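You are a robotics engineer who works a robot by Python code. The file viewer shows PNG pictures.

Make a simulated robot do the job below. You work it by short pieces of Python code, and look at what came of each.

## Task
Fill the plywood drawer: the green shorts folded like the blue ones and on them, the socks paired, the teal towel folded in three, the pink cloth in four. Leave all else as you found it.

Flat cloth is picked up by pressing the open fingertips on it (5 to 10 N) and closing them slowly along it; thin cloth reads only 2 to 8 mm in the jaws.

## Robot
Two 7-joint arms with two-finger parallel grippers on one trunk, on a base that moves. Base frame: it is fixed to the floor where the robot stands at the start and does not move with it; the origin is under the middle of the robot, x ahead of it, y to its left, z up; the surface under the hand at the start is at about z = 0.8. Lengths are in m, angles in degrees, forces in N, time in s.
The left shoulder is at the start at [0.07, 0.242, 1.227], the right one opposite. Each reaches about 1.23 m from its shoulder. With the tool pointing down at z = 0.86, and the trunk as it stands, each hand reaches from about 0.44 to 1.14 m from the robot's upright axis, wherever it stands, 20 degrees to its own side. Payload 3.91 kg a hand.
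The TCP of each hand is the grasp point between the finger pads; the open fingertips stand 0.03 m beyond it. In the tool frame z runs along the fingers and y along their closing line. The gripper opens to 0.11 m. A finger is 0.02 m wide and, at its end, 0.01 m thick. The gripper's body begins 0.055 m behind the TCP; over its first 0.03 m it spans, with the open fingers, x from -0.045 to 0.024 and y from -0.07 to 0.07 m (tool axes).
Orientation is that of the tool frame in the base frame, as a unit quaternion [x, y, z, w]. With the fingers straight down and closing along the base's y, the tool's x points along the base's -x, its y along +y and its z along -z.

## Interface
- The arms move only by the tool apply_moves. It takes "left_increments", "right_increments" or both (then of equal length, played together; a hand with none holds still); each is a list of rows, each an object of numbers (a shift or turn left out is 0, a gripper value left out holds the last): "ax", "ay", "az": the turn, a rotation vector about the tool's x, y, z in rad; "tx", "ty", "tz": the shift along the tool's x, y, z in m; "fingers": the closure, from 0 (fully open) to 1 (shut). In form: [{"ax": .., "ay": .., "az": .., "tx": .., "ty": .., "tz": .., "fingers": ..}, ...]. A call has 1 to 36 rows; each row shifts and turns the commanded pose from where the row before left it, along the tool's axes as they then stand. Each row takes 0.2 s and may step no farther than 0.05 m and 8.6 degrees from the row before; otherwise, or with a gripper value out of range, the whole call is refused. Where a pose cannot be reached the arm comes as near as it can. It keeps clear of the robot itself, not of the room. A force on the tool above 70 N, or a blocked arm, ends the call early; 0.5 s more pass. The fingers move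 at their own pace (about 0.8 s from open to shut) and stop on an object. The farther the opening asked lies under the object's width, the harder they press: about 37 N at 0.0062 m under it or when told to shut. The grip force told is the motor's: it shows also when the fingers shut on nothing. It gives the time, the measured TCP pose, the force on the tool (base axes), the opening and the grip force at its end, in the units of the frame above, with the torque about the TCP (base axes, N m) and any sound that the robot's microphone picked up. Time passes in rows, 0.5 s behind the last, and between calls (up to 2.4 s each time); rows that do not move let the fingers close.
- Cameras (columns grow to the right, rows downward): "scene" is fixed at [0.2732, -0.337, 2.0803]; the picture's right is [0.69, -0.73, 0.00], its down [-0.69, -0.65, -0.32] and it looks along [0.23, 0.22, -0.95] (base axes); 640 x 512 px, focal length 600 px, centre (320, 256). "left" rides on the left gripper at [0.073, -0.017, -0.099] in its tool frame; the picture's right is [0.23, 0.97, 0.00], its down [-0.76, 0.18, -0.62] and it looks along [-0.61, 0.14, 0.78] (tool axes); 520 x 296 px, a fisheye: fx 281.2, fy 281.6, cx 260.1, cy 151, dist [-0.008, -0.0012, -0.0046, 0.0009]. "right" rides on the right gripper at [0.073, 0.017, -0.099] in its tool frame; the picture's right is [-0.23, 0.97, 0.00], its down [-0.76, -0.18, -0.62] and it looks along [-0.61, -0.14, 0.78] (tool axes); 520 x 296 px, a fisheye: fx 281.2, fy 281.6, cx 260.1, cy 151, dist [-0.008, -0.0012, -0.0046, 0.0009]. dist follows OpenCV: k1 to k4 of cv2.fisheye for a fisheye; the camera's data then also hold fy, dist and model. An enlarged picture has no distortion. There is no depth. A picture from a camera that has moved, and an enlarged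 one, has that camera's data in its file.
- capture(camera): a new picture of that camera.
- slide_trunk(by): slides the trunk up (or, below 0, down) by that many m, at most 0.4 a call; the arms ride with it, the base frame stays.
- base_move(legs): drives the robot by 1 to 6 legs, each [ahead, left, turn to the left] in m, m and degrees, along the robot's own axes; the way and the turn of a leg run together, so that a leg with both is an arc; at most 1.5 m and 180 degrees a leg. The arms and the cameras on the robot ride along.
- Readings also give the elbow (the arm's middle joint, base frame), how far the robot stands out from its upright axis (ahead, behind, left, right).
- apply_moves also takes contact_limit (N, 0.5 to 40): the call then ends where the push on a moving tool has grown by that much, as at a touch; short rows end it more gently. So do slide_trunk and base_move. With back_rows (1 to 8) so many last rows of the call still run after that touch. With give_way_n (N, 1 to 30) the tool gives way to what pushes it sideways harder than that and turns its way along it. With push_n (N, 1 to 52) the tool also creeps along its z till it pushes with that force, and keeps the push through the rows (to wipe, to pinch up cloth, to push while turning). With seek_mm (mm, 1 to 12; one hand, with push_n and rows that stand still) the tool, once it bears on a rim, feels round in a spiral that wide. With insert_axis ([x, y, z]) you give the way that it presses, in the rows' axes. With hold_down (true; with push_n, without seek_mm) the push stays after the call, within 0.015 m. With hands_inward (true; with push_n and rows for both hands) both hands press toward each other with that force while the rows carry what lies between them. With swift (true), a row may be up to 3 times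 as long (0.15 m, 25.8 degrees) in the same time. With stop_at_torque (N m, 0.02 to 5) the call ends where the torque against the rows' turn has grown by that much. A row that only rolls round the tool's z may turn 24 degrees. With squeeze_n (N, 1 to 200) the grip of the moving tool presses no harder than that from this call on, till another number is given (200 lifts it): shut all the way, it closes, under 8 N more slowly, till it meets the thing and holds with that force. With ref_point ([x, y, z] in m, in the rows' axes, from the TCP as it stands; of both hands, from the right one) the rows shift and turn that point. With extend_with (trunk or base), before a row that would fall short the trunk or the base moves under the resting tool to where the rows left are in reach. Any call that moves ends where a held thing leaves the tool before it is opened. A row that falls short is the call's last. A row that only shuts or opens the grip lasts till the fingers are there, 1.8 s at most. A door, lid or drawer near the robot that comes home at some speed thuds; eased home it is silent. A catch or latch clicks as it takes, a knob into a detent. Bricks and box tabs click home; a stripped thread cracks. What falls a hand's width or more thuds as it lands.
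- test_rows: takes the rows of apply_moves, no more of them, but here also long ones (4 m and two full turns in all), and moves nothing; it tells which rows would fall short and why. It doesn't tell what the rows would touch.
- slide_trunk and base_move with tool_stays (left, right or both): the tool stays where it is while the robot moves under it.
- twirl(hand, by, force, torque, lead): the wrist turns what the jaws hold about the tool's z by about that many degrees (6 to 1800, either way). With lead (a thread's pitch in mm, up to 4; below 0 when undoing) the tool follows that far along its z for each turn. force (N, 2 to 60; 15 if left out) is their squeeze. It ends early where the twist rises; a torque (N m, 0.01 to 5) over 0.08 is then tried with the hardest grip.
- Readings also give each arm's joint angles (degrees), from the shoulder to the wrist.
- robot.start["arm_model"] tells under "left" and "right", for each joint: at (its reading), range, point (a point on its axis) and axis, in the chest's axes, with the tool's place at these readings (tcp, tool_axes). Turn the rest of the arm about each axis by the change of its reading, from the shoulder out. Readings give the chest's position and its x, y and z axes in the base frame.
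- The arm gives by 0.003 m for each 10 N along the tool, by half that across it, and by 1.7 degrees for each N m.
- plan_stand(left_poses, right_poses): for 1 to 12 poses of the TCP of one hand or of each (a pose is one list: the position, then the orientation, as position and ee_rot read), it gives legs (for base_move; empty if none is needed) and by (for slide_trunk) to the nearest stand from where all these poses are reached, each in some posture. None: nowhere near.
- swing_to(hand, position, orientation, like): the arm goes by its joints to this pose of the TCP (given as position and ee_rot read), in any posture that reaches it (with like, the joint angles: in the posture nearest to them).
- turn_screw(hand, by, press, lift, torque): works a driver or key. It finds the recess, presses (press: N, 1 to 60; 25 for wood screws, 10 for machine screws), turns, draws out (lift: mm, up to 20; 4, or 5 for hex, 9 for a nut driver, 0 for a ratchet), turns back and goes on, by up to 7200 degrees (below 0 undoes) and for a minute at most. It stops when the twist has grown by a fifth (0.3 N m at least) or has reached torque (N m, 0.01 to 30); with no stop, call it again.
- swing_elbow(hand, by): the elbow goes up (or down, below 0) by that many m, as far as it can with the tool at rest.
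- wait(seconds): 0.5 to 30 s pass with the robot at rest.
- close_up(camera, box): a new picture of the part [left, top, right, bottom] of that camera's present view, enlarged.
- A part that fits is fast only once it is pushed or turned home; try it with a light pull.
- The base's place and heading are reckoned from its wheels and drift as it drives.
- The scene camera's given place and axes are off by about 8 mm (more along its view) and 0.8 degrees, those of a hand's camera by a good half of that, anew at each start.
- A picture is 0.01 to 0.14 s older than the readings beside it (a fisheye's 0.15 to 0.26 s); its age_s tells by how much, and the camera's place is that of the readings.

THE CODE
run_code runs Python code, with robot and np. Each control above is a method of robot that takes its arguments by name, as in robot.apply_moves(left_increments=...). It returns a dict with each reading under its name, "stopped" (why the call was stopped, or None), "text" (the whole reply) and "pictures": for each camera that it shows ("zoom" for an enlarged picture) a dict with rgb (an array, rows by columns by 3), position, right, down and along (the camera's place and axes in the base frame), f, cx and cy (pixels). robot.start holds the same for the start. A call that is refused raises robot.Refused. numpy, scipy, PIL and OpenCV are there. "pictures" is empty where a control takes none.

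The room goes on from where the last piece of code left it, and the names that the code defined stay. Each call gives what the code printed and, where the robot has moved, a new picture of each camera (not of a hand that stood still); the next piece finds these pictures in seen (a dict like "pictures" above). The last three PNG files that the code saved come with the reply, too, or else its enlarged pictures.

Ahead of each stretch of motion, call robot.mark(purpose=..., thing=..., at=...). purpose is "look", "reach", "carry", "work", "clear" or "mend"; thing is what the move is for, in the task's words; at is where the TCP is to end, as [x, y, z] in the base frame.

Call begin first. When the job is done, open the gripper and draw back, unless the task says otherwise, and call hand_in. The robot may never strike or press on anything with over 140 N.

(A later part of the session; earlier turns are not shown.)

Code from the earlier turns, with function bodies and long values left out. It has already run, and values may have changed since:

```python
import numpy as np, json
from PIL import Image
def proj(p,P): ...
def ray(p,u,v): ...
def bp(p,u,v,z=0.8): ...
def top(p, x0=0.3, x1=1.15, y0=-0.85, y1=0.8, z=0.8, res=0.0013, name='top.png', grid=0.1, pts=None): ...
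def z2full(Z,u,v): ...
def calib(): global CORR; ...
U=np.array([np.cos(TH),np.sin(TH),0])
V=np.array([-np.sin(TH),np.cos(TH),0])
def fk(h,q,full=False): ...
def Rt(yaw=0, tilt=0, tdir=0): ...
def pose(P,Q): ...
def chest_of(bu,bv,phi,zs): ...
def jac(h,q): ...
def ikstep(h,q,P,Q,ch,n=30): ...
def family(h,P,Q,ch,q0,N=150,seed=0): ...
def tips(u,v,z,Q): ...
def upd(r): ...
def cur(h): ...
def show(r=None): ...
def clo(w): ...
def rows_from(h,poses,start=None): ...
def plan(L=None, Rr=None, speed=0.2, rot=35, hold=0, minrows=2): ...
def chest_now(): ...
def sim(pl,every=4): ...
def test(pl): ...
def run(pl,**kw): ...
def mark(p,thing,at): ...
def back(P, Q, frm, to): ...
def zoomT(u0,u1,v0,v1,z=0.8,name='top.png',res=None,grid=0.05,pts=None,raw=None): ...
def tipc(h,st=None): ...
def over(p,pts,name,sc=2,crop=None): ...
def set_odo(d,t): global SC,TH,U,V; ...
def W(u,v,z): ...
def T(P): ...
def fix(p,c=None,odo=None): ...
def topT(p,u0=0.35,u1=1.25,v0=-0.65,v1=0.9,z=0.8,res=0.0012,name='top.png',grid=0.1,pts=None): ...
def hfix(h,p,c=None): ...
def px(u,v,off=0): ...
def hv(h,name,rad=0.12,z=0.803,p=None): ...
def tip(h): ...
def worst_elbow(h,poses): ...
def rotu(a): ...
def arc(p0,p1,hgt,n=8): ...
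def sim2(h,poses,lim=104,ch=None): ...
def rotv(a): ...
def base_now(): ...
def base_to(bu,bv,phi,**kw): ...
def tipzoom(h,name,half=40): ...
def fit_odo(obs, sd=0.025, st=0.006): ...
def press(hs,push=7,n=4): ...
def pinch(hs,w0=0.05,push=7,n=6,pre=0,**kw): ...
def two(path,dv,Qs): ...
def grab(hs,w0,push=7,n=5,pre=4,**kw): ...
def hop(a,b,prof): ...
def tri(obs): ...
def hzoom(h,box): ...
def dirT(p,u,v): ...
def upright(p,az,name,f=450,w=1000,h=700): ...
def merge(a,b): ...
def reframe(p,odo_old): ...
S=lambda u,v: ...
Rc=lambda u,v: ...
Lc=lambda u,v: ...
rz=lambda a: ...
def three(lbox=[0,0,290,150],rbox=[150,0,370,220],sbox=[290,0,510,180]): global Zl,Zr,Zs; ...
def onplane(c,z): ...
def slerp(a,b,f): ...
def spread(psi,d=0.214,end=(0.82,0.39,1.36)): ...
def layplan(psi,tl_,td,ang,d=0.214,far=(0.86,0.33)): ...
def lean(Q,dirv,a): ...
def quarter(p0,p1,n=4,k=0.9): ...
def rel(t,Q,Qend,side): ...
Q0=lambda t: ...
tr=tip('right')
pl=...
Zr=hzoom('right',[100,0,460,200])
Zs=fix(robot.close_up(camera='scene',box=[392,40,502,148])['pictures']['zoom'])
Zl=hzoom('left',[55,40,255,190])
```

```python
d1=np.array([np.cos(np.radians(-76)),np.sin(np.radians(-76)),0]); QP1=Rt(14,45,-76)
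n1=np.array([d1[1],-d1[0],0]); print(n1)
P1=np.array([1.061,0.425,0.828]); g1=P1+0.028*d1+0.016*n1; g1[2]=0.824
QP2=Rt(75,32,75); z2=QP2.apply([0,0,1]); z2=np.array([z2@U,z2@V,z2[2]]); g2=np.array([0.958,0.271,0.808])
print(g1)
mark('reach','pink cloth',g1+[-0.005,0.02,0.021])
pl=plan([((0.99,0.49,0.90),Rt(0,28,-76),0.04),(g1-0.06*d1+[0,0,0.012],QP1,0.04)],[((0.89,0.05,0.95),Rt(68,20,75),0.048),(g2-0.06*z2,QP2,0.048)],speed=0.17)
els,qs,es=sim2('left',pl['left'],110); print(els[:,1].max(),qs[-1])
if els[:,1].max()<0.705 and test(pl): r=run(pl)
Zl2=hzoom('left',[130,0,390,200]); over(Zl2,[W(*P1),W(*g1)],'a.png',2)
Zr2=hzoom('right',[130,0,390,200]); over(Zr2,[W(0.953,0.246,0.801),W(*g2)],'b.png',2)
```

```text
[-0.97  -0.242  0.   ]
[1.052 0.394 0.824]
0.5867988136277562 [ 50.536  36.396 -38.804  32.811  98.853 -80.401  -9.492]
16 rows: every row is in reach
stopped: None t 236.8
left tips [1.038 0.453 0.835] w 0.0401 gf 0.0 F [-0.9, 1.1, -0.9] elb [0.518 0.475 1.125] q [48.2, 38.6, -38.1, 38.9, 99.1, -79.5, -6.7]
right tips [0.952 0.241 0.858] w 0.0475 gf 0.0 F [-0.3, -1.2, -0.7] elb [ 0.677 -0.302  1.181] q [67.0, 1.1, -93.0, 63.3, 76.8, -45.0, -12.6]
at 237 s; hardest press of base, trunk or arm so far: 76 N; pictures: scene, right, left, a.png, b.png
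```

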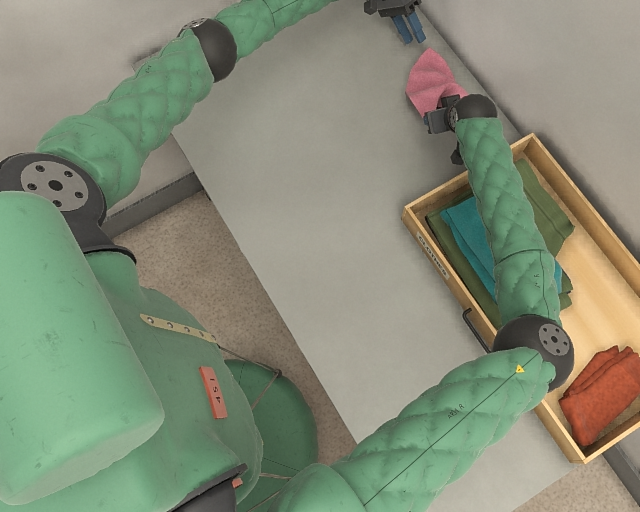

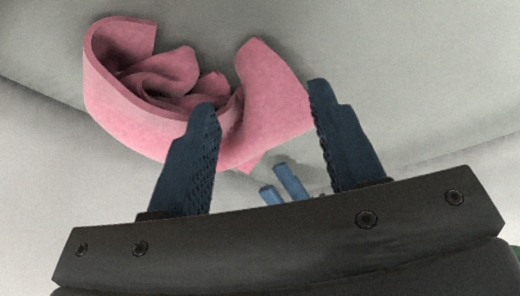

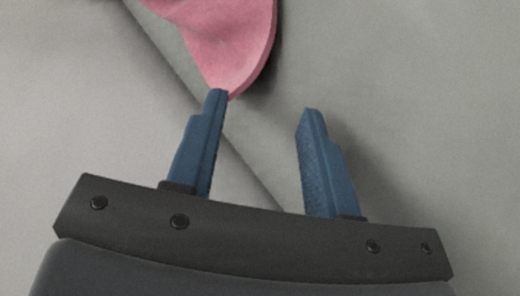

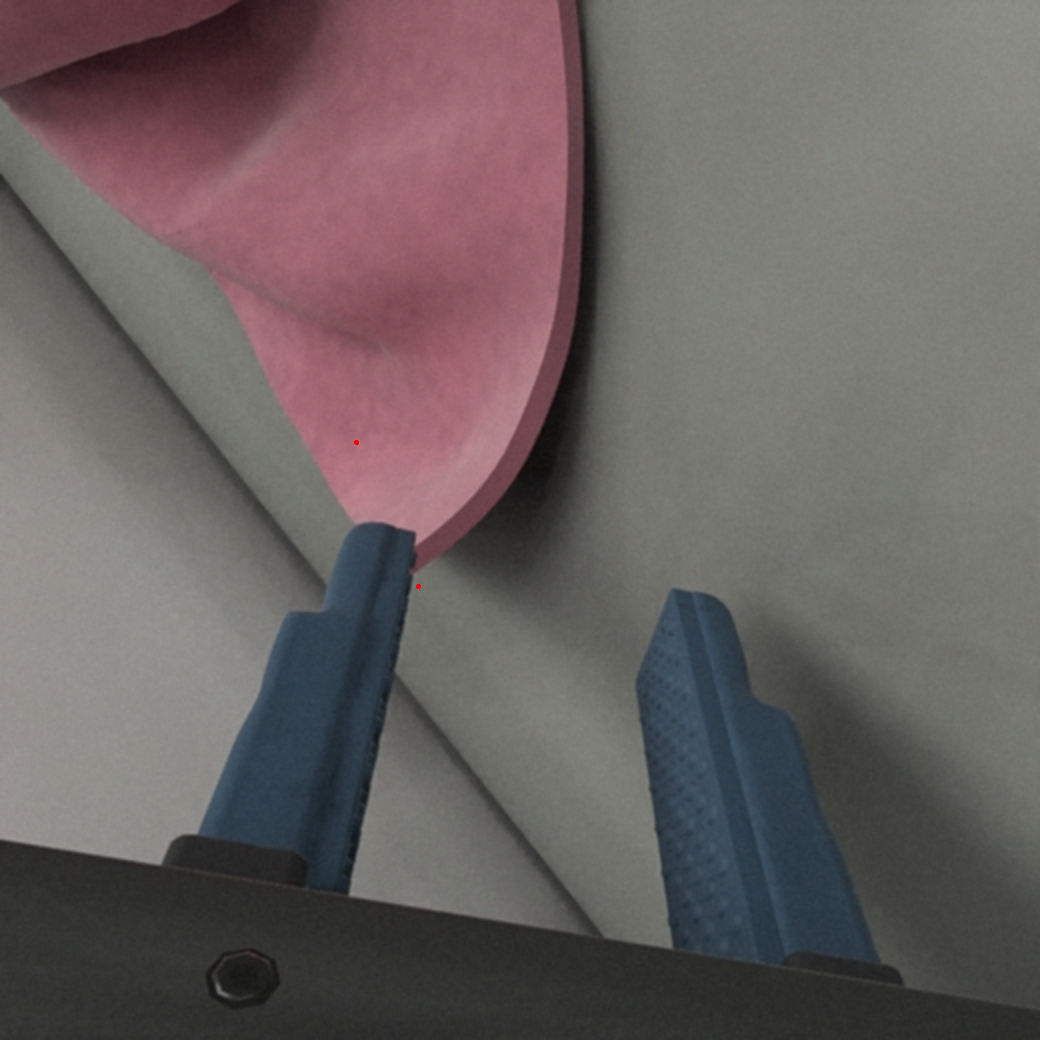

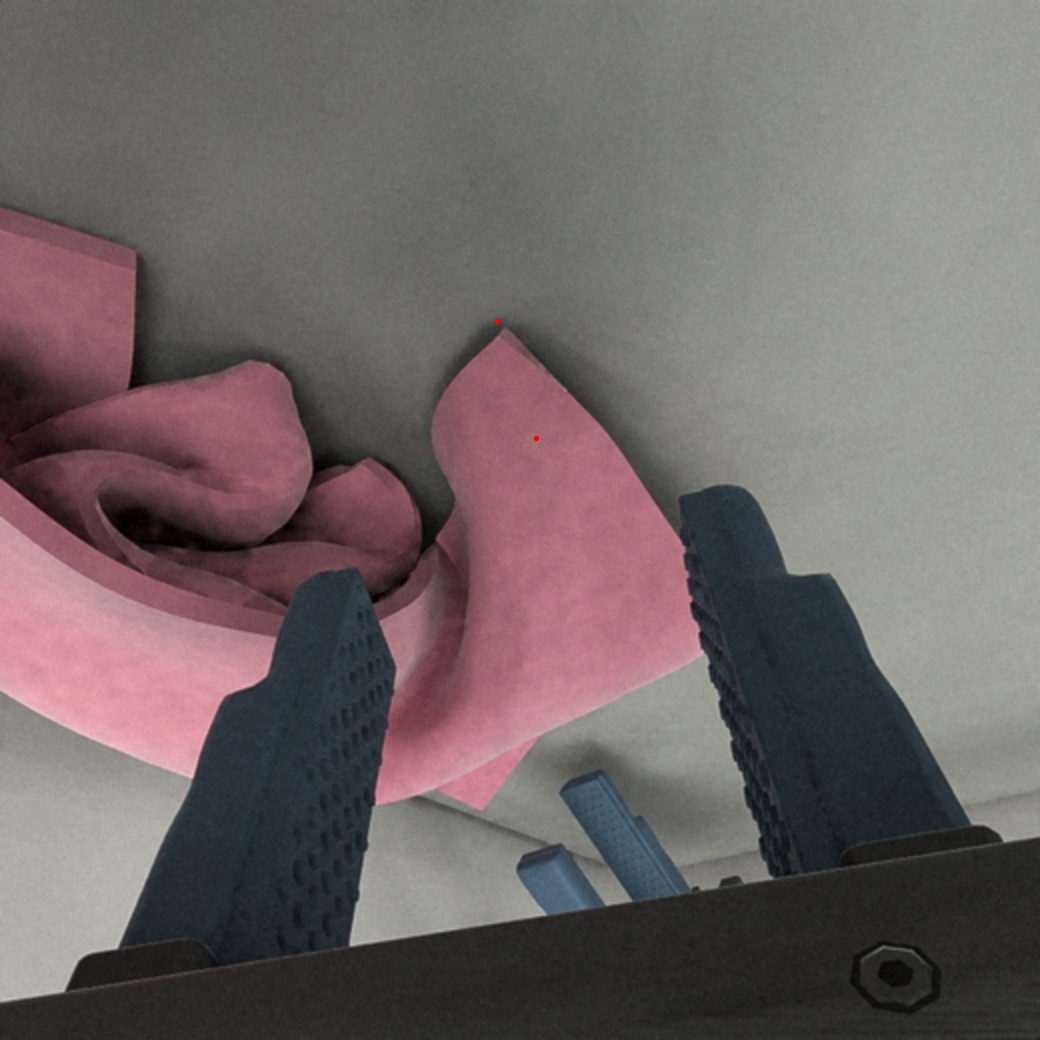

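```python
def along(c1,uv,c2,poly):
    pts=np.array(poly,float); best=None
    for t in np.linspace(0,len(pts)-1.001,120):
        i=int(t); a=pts[i]+(pts[i+1]-pts[i])*(t-i); X,e=tri([(c1,uv[0]/2,uv[1]/2),(c2,a[0]/2,a[1]/2)])
        if best is None or e[0]<best[1]: best=(X,round(e[0],4))
    return best
print('P1',tri([(Zr2,484/2,810/2),S(472,70),Lc(976,718)]))
e12=[(472,70),(400,145),(340,230),(300,285),(248,500)]; e14=[(472,70),(555,130),(620,200),(680,310),(725,405)]
for uv in[(430,550),(490,490),(545,395),(570,280)]: print('12',along(Zl2,uv,Zs,e12))
for uv in[(350,515),(290,410),(235,310)]: print('14',along(Zl2,uv,Zs,e14))
e21=[(503,833),(420,755),(350,645),(290,555),(248,500)]; e23=[(503,833),(545,770),(535,690),(550,600),(600,495)]
for uv in[(505,330),(565,390),(620,455),(675,535)]: print('21',along(Zr2,uv,Zl,[(303,415),(350,388),(430,376),(520,373),(665,362)]))
for uv in[(450,385),(432,430),(455,500)]: print('23',along(Zr2,uv,Zs,e23))
print(np.array([T(x) for x in tipc('left')]))
```

```text
P1 (array([1.058, 0.424, 0.832]), [0.0013, 0.0026, 0.0021])
12 (array([1.054, 0.423, 0.826]), 0.0001)
12 (array([1.042, 0.423, 0.816]), 0.0001)
12 (array([1.025, 0.418, 0.806]), 0.0002)
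12 (array([1.008, 0.41 , 0.803]), 0.0001)
14 (array([1.085, 0.382, 0.807]), 0.0001)
14 (array([1.081, 0.348, 0.803]), 0.0001)
14 (array([1.074, 0.319, 0.803]), 0.0008)
21 (array([0.952, 0.25 , 0.8  ]), 0.0009)
21 (array([0.947, 0.26 , 0.809]), 0.0)
21 (array([0.942, 0.273, 0.818]), 0.0)
21 (array([0.937, 0.285, 0.832]), 0.0)
23 (array([0.966, 0.25 , 0.806]), 0.0)
23 (array([0.975, 0.259, 0.806]), 0.0)
23 (array([0.975, 0.265, 0.819]), 0.0)
[[1.024 0.464 0.821]
 [1.044 0.469 0.821]
 [1.023 0.471 0.814]
 [1.042 0.476 0.814]
 [1.031 0.437 0.849]
 [1.051 0.442 0.849]
 [1.033 0.43  0.856]
 [1.052 0.435 0.856]]
at 237 s; hardest press of base, trunk or arm so far: 76 N; pictures: none, as the robot has not moved
```

```python
g1=np.array([1.058,0.406,0.8175]); g2=np.array([0.955,0.266,0.807])
pl=plan([((1.052,0.441,0.846),QP1,0.026),(g1,QP1,0.026)],[(g2-0.035*z2,QP2,0.048),(g2,QP2,0.048)],speed=0.05)
r=run(pl)
pl={'left':[(cur('left')[0],cur('left')[1],clo(w)) for w in(0.026,0.026,0.02,0.014,0,0,0)],'right':[(cur('right')[0],cur('right')[1],clo(w)) for w in(0.04,0.031,0.022,0.014,0,0,0)]}
r=run(pl)
Zl2=hzoom('left',[130,0,390,200]); Image.fromarray(Zl2['rgb']).save('a.png')
Zr2=hzoom('right',[130,0,390,200]); Image.fromarray(Zr2['rgb']).save('b.png')
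```

```text
stopped: None t 239.0
left tips [1.057 0.406 0.818] w 0.0263 gf 0.1 F [-0.8, 1.1, -1.1] elb [0.536 0.447 1.116] q [48.8, 34.9, -38.2, 37.4, 97.2, -77.4, -5.5]
right tips [0.955 0.265 0.808] w 0.0475 gf 0.1 F [-0.6, -0.9, -0.9] elb [ 0.659 -0.257  1.152] q [63.3, -3.6, -92.4, 54.4, 77.2, -43.0, -17.8]
stopped: None t 247.6
left tips [1.058 0.406 0.818] w 0.0013 gf 36.8 F [-1.1, 1.1, -1.2] elb [0.538 0.445 1.116] q [49.0, 34.8, -38.3, 37.1, 97.1, -77.6, -5.8]
right tips [0.954 0.266 0.808] w 0.0043 gf 36.7 F [-0.2, -1.5, -1.2] elb [ 0.658 -0.257  1.151] q [63.1, -3.6, -91.9, 54.2, 77.8, -43.3, -18.8]
at 248 s; hardest press of base, trunk or arm so far: 76 N; pictures: scene, right, left, a.png, b.png
```

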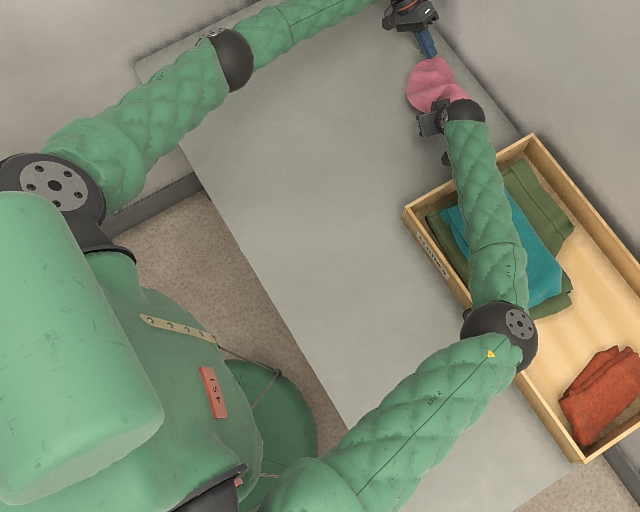

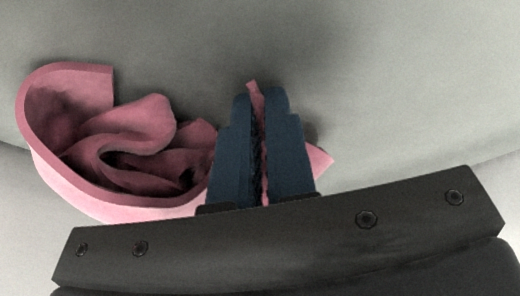

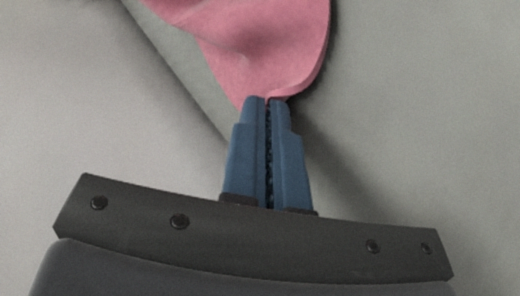

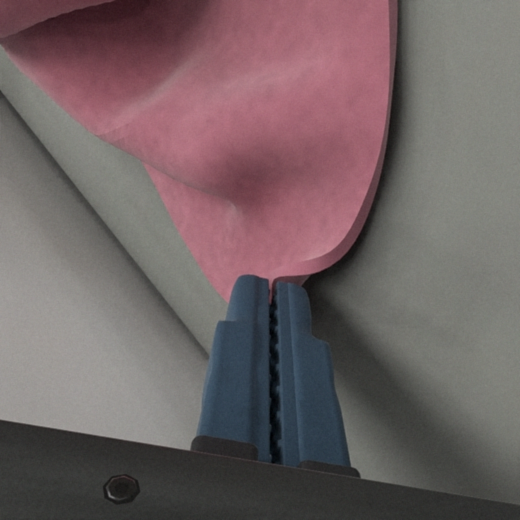

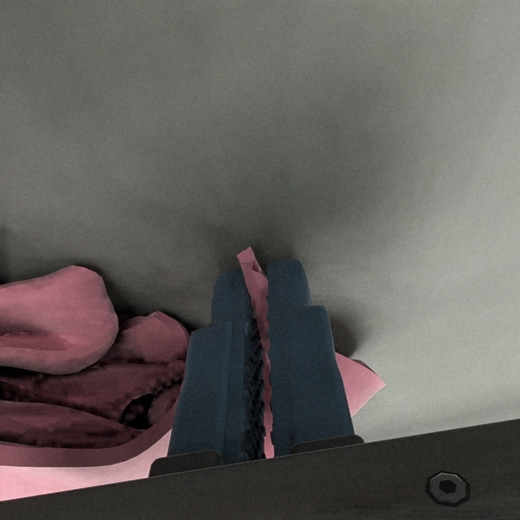

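```python
mark('work','pink cloth',(0.84,0.42,1.15))
tl=tip('left');tr=tip('right')
QLp=lean(Rt(90,25,0),[0,-1],8); QRp=lean(Rt(90,25,0),[0,-1],10)
Lw=[(tl+[-0.005,0.005,0.06],Rt(25,38,-70)),((1.01,0.425,1.02),Rt(55,26,-40)),((0.93,0.425,1.11),Rt(80,26,-20)),((0.86,0.42,1.125),QLp)]
Rw=[(tr+[0.005,-0.01,0.07],Rt(75,26,65)),((0.95,0.22,1.02),Rt(80,20,30)),((0.91,0.203,1.11),Rt(86,24,0)),((0.86,0.195,1.125),QRp)]
pl=plan(Lw,Rw,speed=0.14,rot=35)
els,qs,es=sim2('left',pl['left'],110); print(els[:,1].max(),qs[-1],es.max())
print(np.round([np.linalg.norm((a[0]+a[1].apply([0,0,.03]))-(b[0]+b[1].apply([0,0,.03]))) for a,b in zip(pl['left'],pl['right'])],3))
if els[:,1].max()<0.705 and test(pl): r=run(pl); r=upd(robot.wait(seconds=1))
three(lbox=[60,0,460,200],rbox=[60,0,460,200],sbox=[320,0,540,180])
```

```text
0.6668270801579896 [ 40.262  72.018 -38.665 110.061  71.598 -72.003 122.671] 5.923208764560026e-05
[0.175 0.177 0.18  0.185 0.192 0.2   0.207 0.212 0.215 0.217 0.219 0.221 0.223 0.225 0.225 0.225]
16 rows: every row is in reach
stopped: None t 251.4
left tips [0.861 0.418 1.125] w 0.0013 gf 37.3 F [-1.1, -0.5, -0.2] elb [0.313 0.664 1.28 ] q [41.9, 73.2, -40.6, 111.3, 71.8, -71.4, 123.8]
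right tips [0.858 0.194 1.125] w 0.0043 gf 36.9 F [0.0, 0.7, -0.1] elb [ 0.716 -0.264  1.444] q [96.2, -3.0, -103.7, 88.0, 71.2, -86.6, 2.0]
at 257 s; hardest press of base, trunk or arm so far: 76 N; pictures: scene, right, left, a.png, b.png, c.png
```

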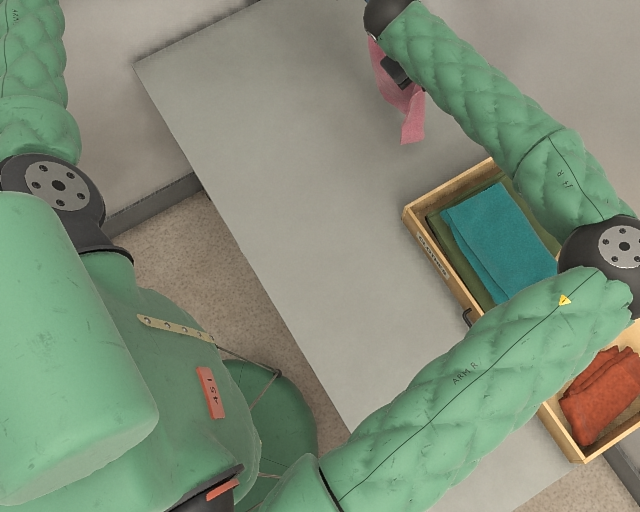

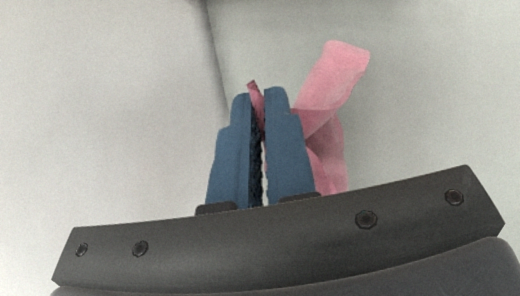

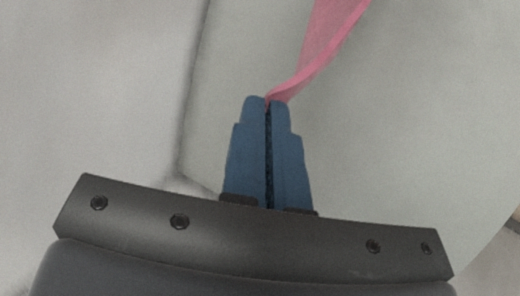

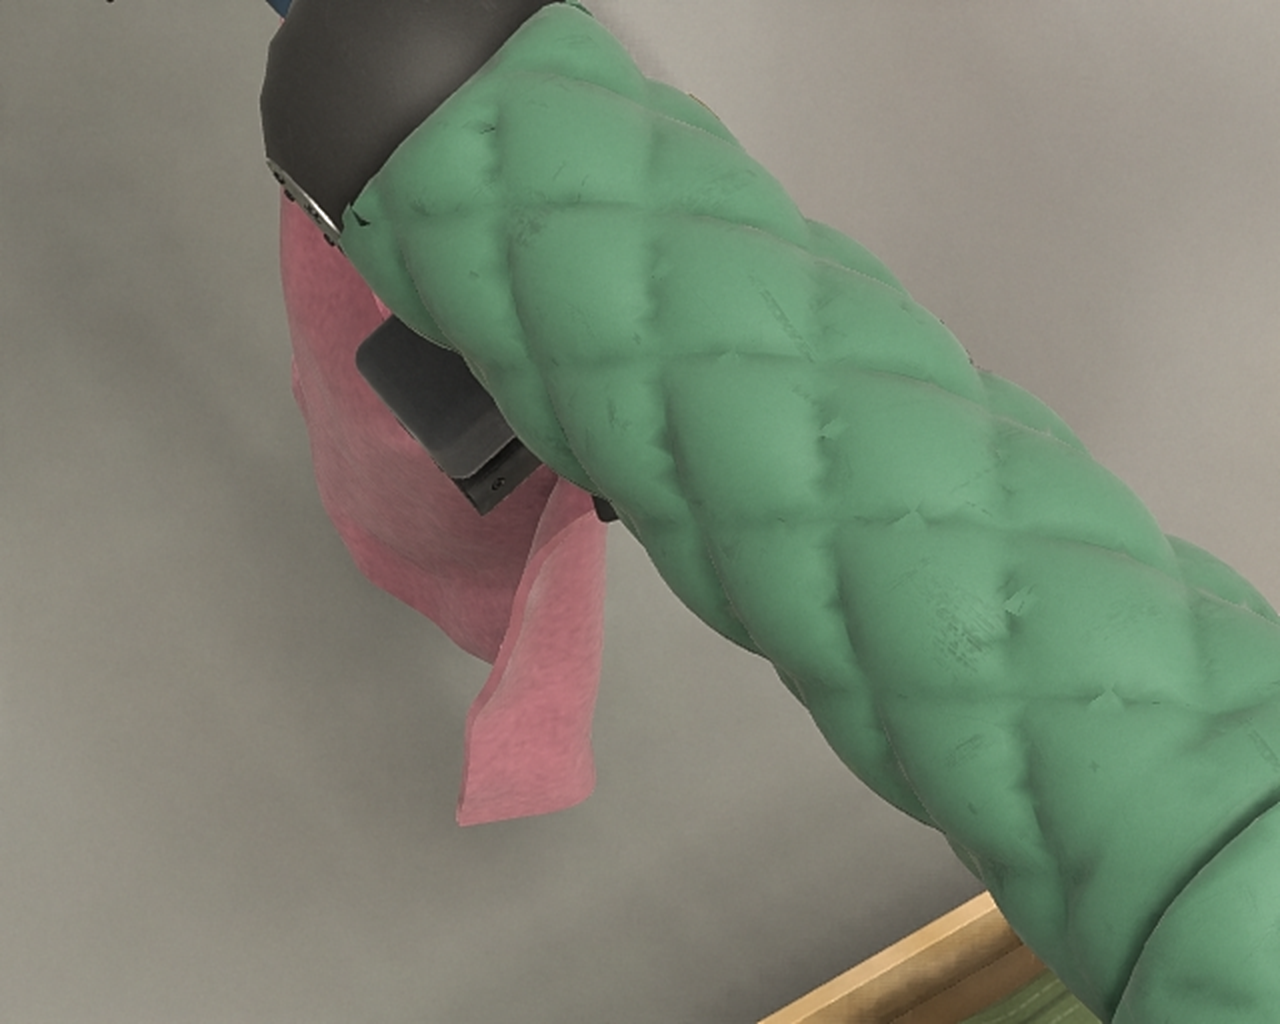

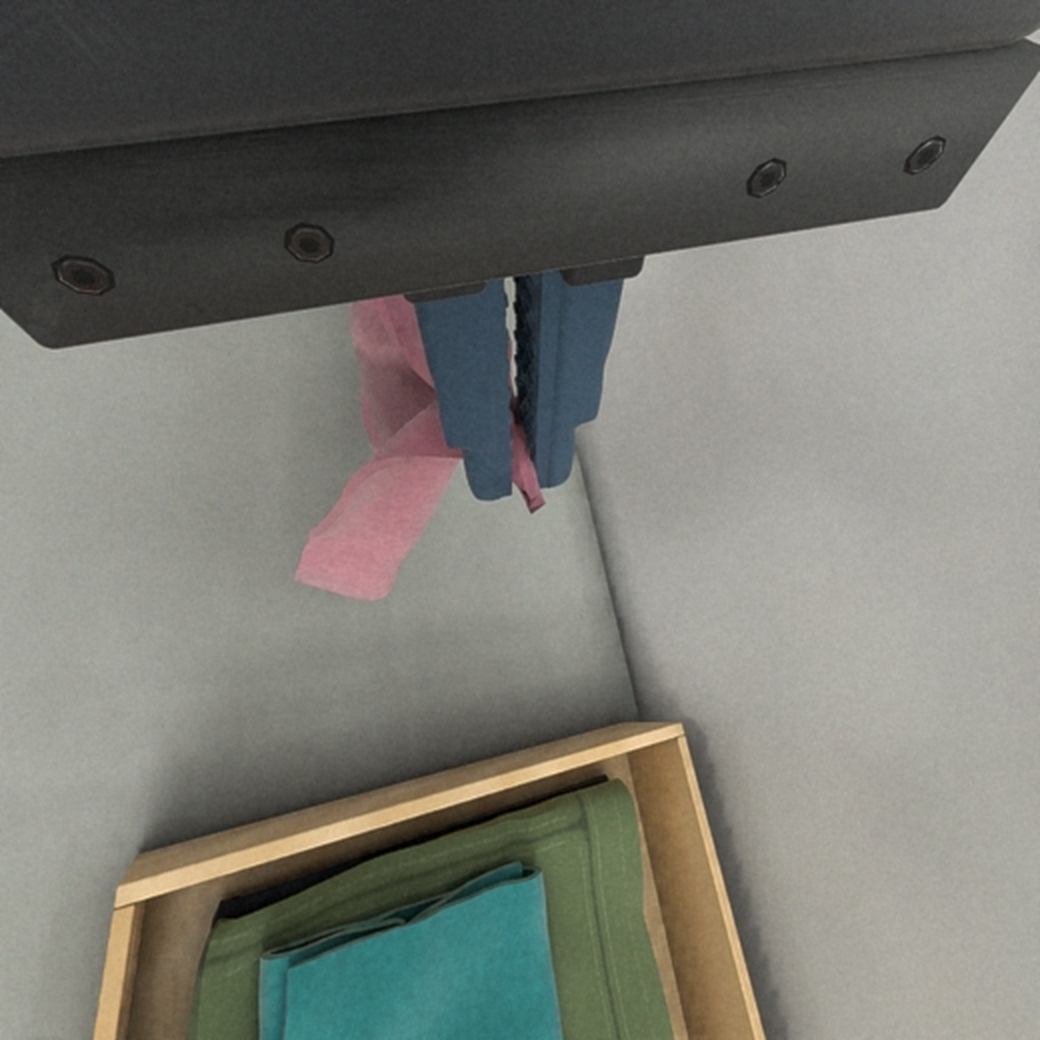

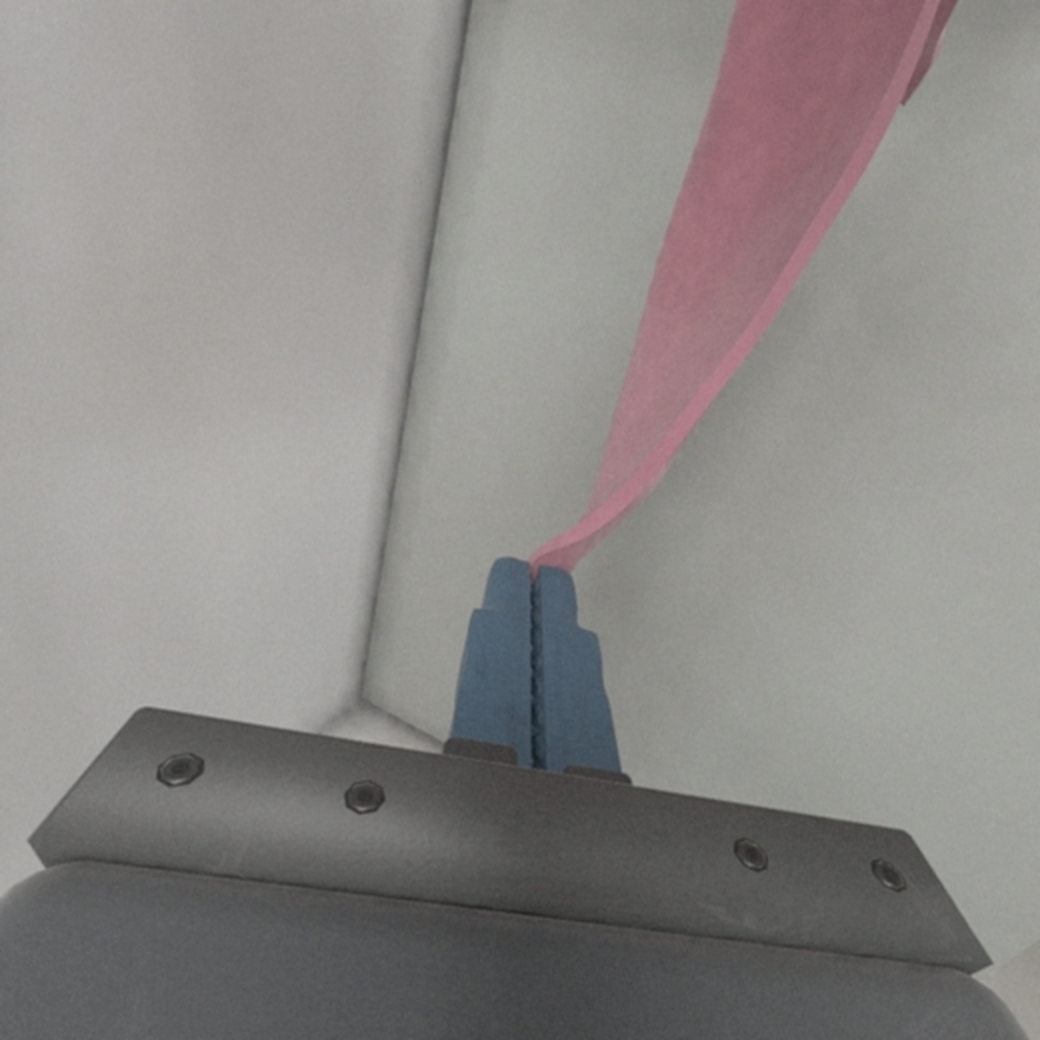

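```python
P3,e=tri([S(460,825),Rc(296,578)]); print(P3,e,np.linalg.norm(P3-tip('right')))
print(tri([S(590,795),Rc(380,598)]))
for uv in[(600,525),(660,465),(760,325),(860,160),(925,10)]:
    d=ray(Zl,uv[0]/2,uv[1]/2); c=T(Zl['position']); d=np.array([d@U,d@V,d[2]]); print(uv,[(c+d*(u-c[0])/d[0]).round(3) for u in(0.86,0.85,0.84)])
for z in(0.84,0.86,0.88): print(z,T(bp(Zl,902/2,103/2,z)),T(bp(Zs,365/2,575/2,z)),T(bp(Zs,295/2,380/2,z)))
```

```text
[0.829 0.218 0.879] [0.0011, 0.0011] 0.24955722729413277
(array([0.879, 0.201, 0.883]), [0.0015, 0.0015])
(600, 525) [array([0.86 , 0.411, 1.051]), array([0.85 , 0.398, 1.108]), array([0.84 , 0.384, 1.165])]
(660, 465) [array([0.86 , 0.395, 0.933]), array([0.85 , 0.386, 1.023]), array([0.84 , 0.377, 1.113])]
(760, 325) [array([0.86 , 0.27 , 0.555]), array([0.85 , 0.295, 0.749]), array([0.84 , 0.321, 0.943])]
(860, 160) [array([ 0.86 , -0.229, -0.534]), array([ 0.85 , -0.066, -0.039]), array([0.84 , 0.097, 0.455])]
(925, 10) [array([ 0.86 , -0.302, -0.164]), array([ 0.85 , -0.119,  0.228]), array([0.84 , 0.064, 0.621])]
0.84 [0.825 0.199 0.84 ] [0.874 0.352 0.84 ] [0.9   0.448 0.84 ]
0.86 [0.825 0.207 0.86 ] [0.865 0.342 0.86 ] [0.891 0.436 0.86 ]
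0.88 [0.825 0.215 0.88 ] [0.857 0.332 0.88 ] [0.882 0.425 0.88 ]
at 257 s; hardest press of base, trunk or arm so far: 76 N; pictures: none, as the robot has not moved
```

```python
print(tip('left'), tip('right'))
show()
```

```text
[0.86  0.419 1.125] [0.858 0.195 1.126]
left tips [0.86  0.419 1.125] w 0.0013 gf 36.9 F [-0.9, -0.1, -0.2] elb [0.312 0.665 1.28 ] q [41.8, 73.3, -40.5, 111.4, 71.9, -71.4, 123.7]
right tips [0.858 0.195 1.126] w 0.0043 gf 37.1 F [-0.1, 0.0, -0.2] elb [ 0.716 -0.264  1.444] q [96.2, -3.0, -103.7, 88.1, 71.2, -86.6, 2.1]
at 257 s; hardest press of base, trunk or arm so far: 76 N; pictures: none, as the robot has not moved
```

```python
ps=robot.capture(camera='scene')['pictures']['scene']
Image.fromarray(ps['rgb']).resize((1280,1024),Image.LANCZOS).save('a.png')
pr=robot.capture(camera='right')['pictures']['right']; pl_=robot.capture(camera='left')['pictures']['left']
Image.fromarray(pr['rgb']).resize((1300,740),Image.LANCZOS).save('b.png')
Image.fromarray(pl_['rgb']).resize((1300,740),Image.LANCZOS).save('c.png')
```

```text
at 258 s; hardest press of base, trunk or arm so far: 76 N; pictures: a.png, b.png, c.png
```

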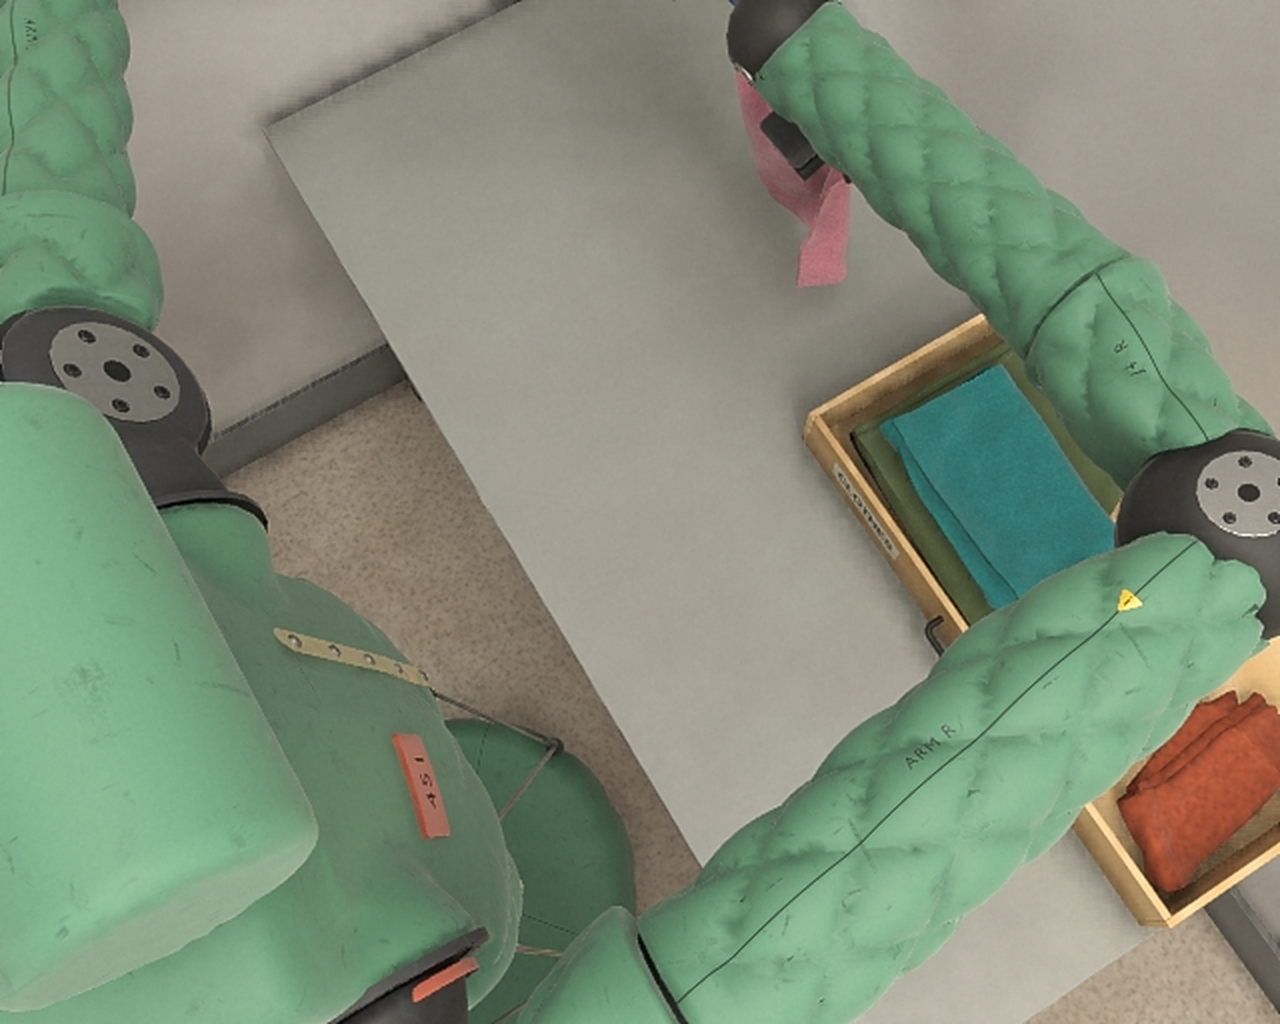

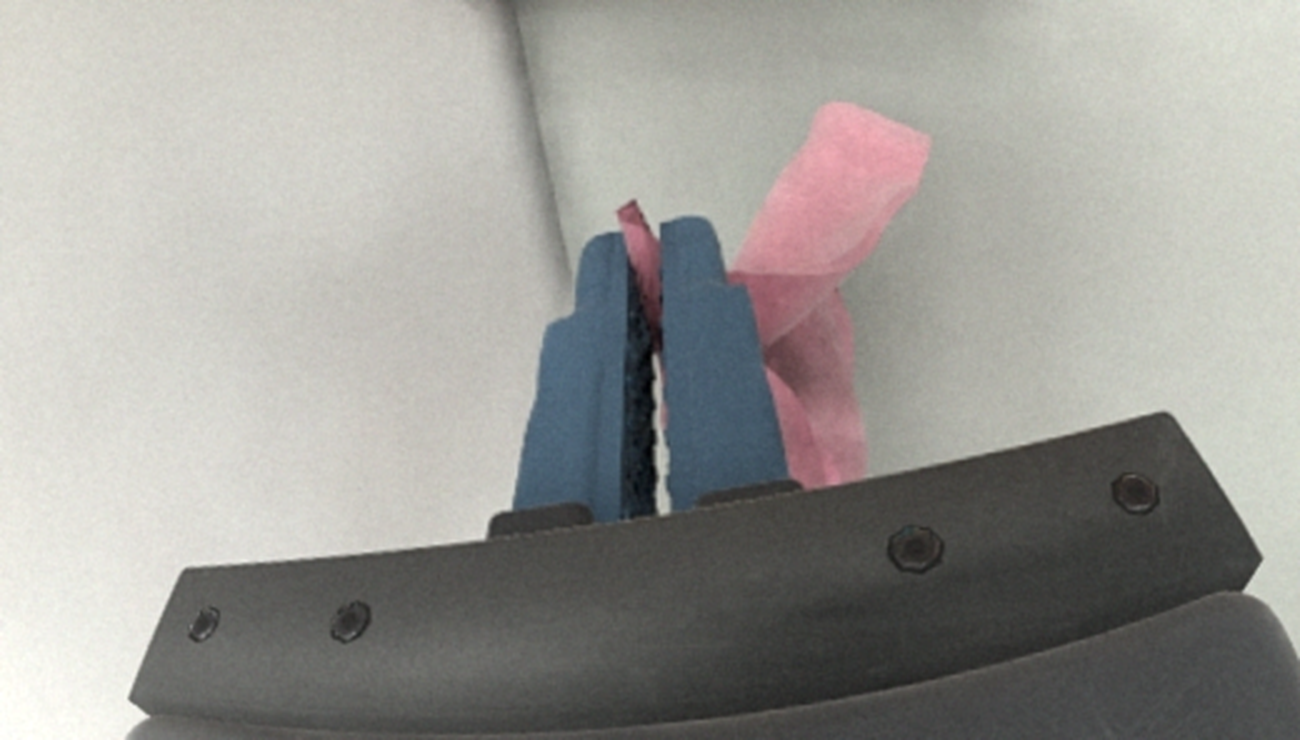

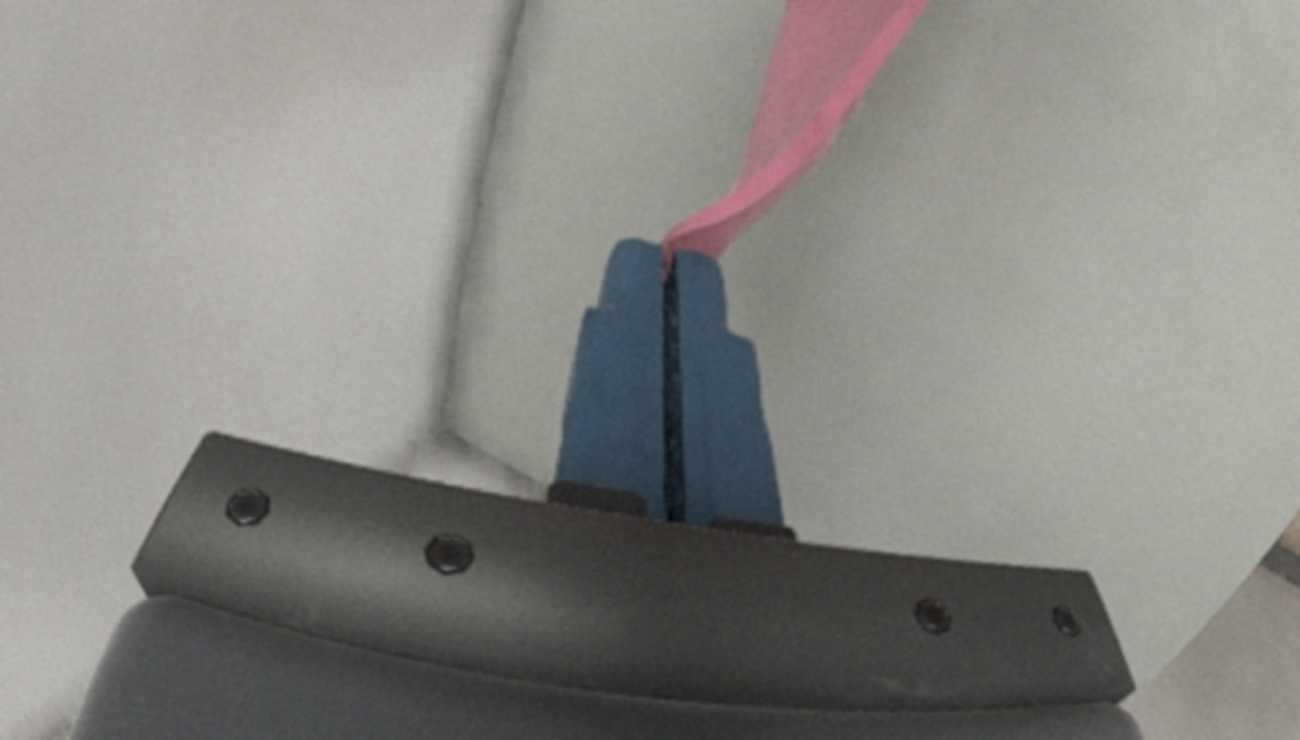

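```python
mark('work','pink cloth',(0.858,0.172,1.125))
pl=plan(None,[((0.858,0.173,1.125),QRp)],speed=0.05,hold=1)
r=run(pl,contact_limit=3.5)
three(lbox=[200,0,420,150],rbox=[200,0,420,220],sbox=[310,0,490,160])
```

```text
stopped: None t 259.2
left tips [0.86  0.419 1.125] w 0.0013 gf 36.6 F [-0.8, -0.9, -0.2] elb [0.312 0.665 1.28 ] q [41.8, 73.3, -40.5, 111.3, 72.0, -71.4, 123.7]
right tips [0.858 0.173 1.125] w 0.0043 gf 37.0 F [0.3, 0.7, -0.2] elb [ 0.718 -0.286  1.444] q [96.2, -0.6, -103.7, 90.6, 70.7, -86.4, 2.0]
at 260 s; hardest press of base, trunk or arm so far: 76 N; pictures: scene, right, a.png, b.png, c.png
```

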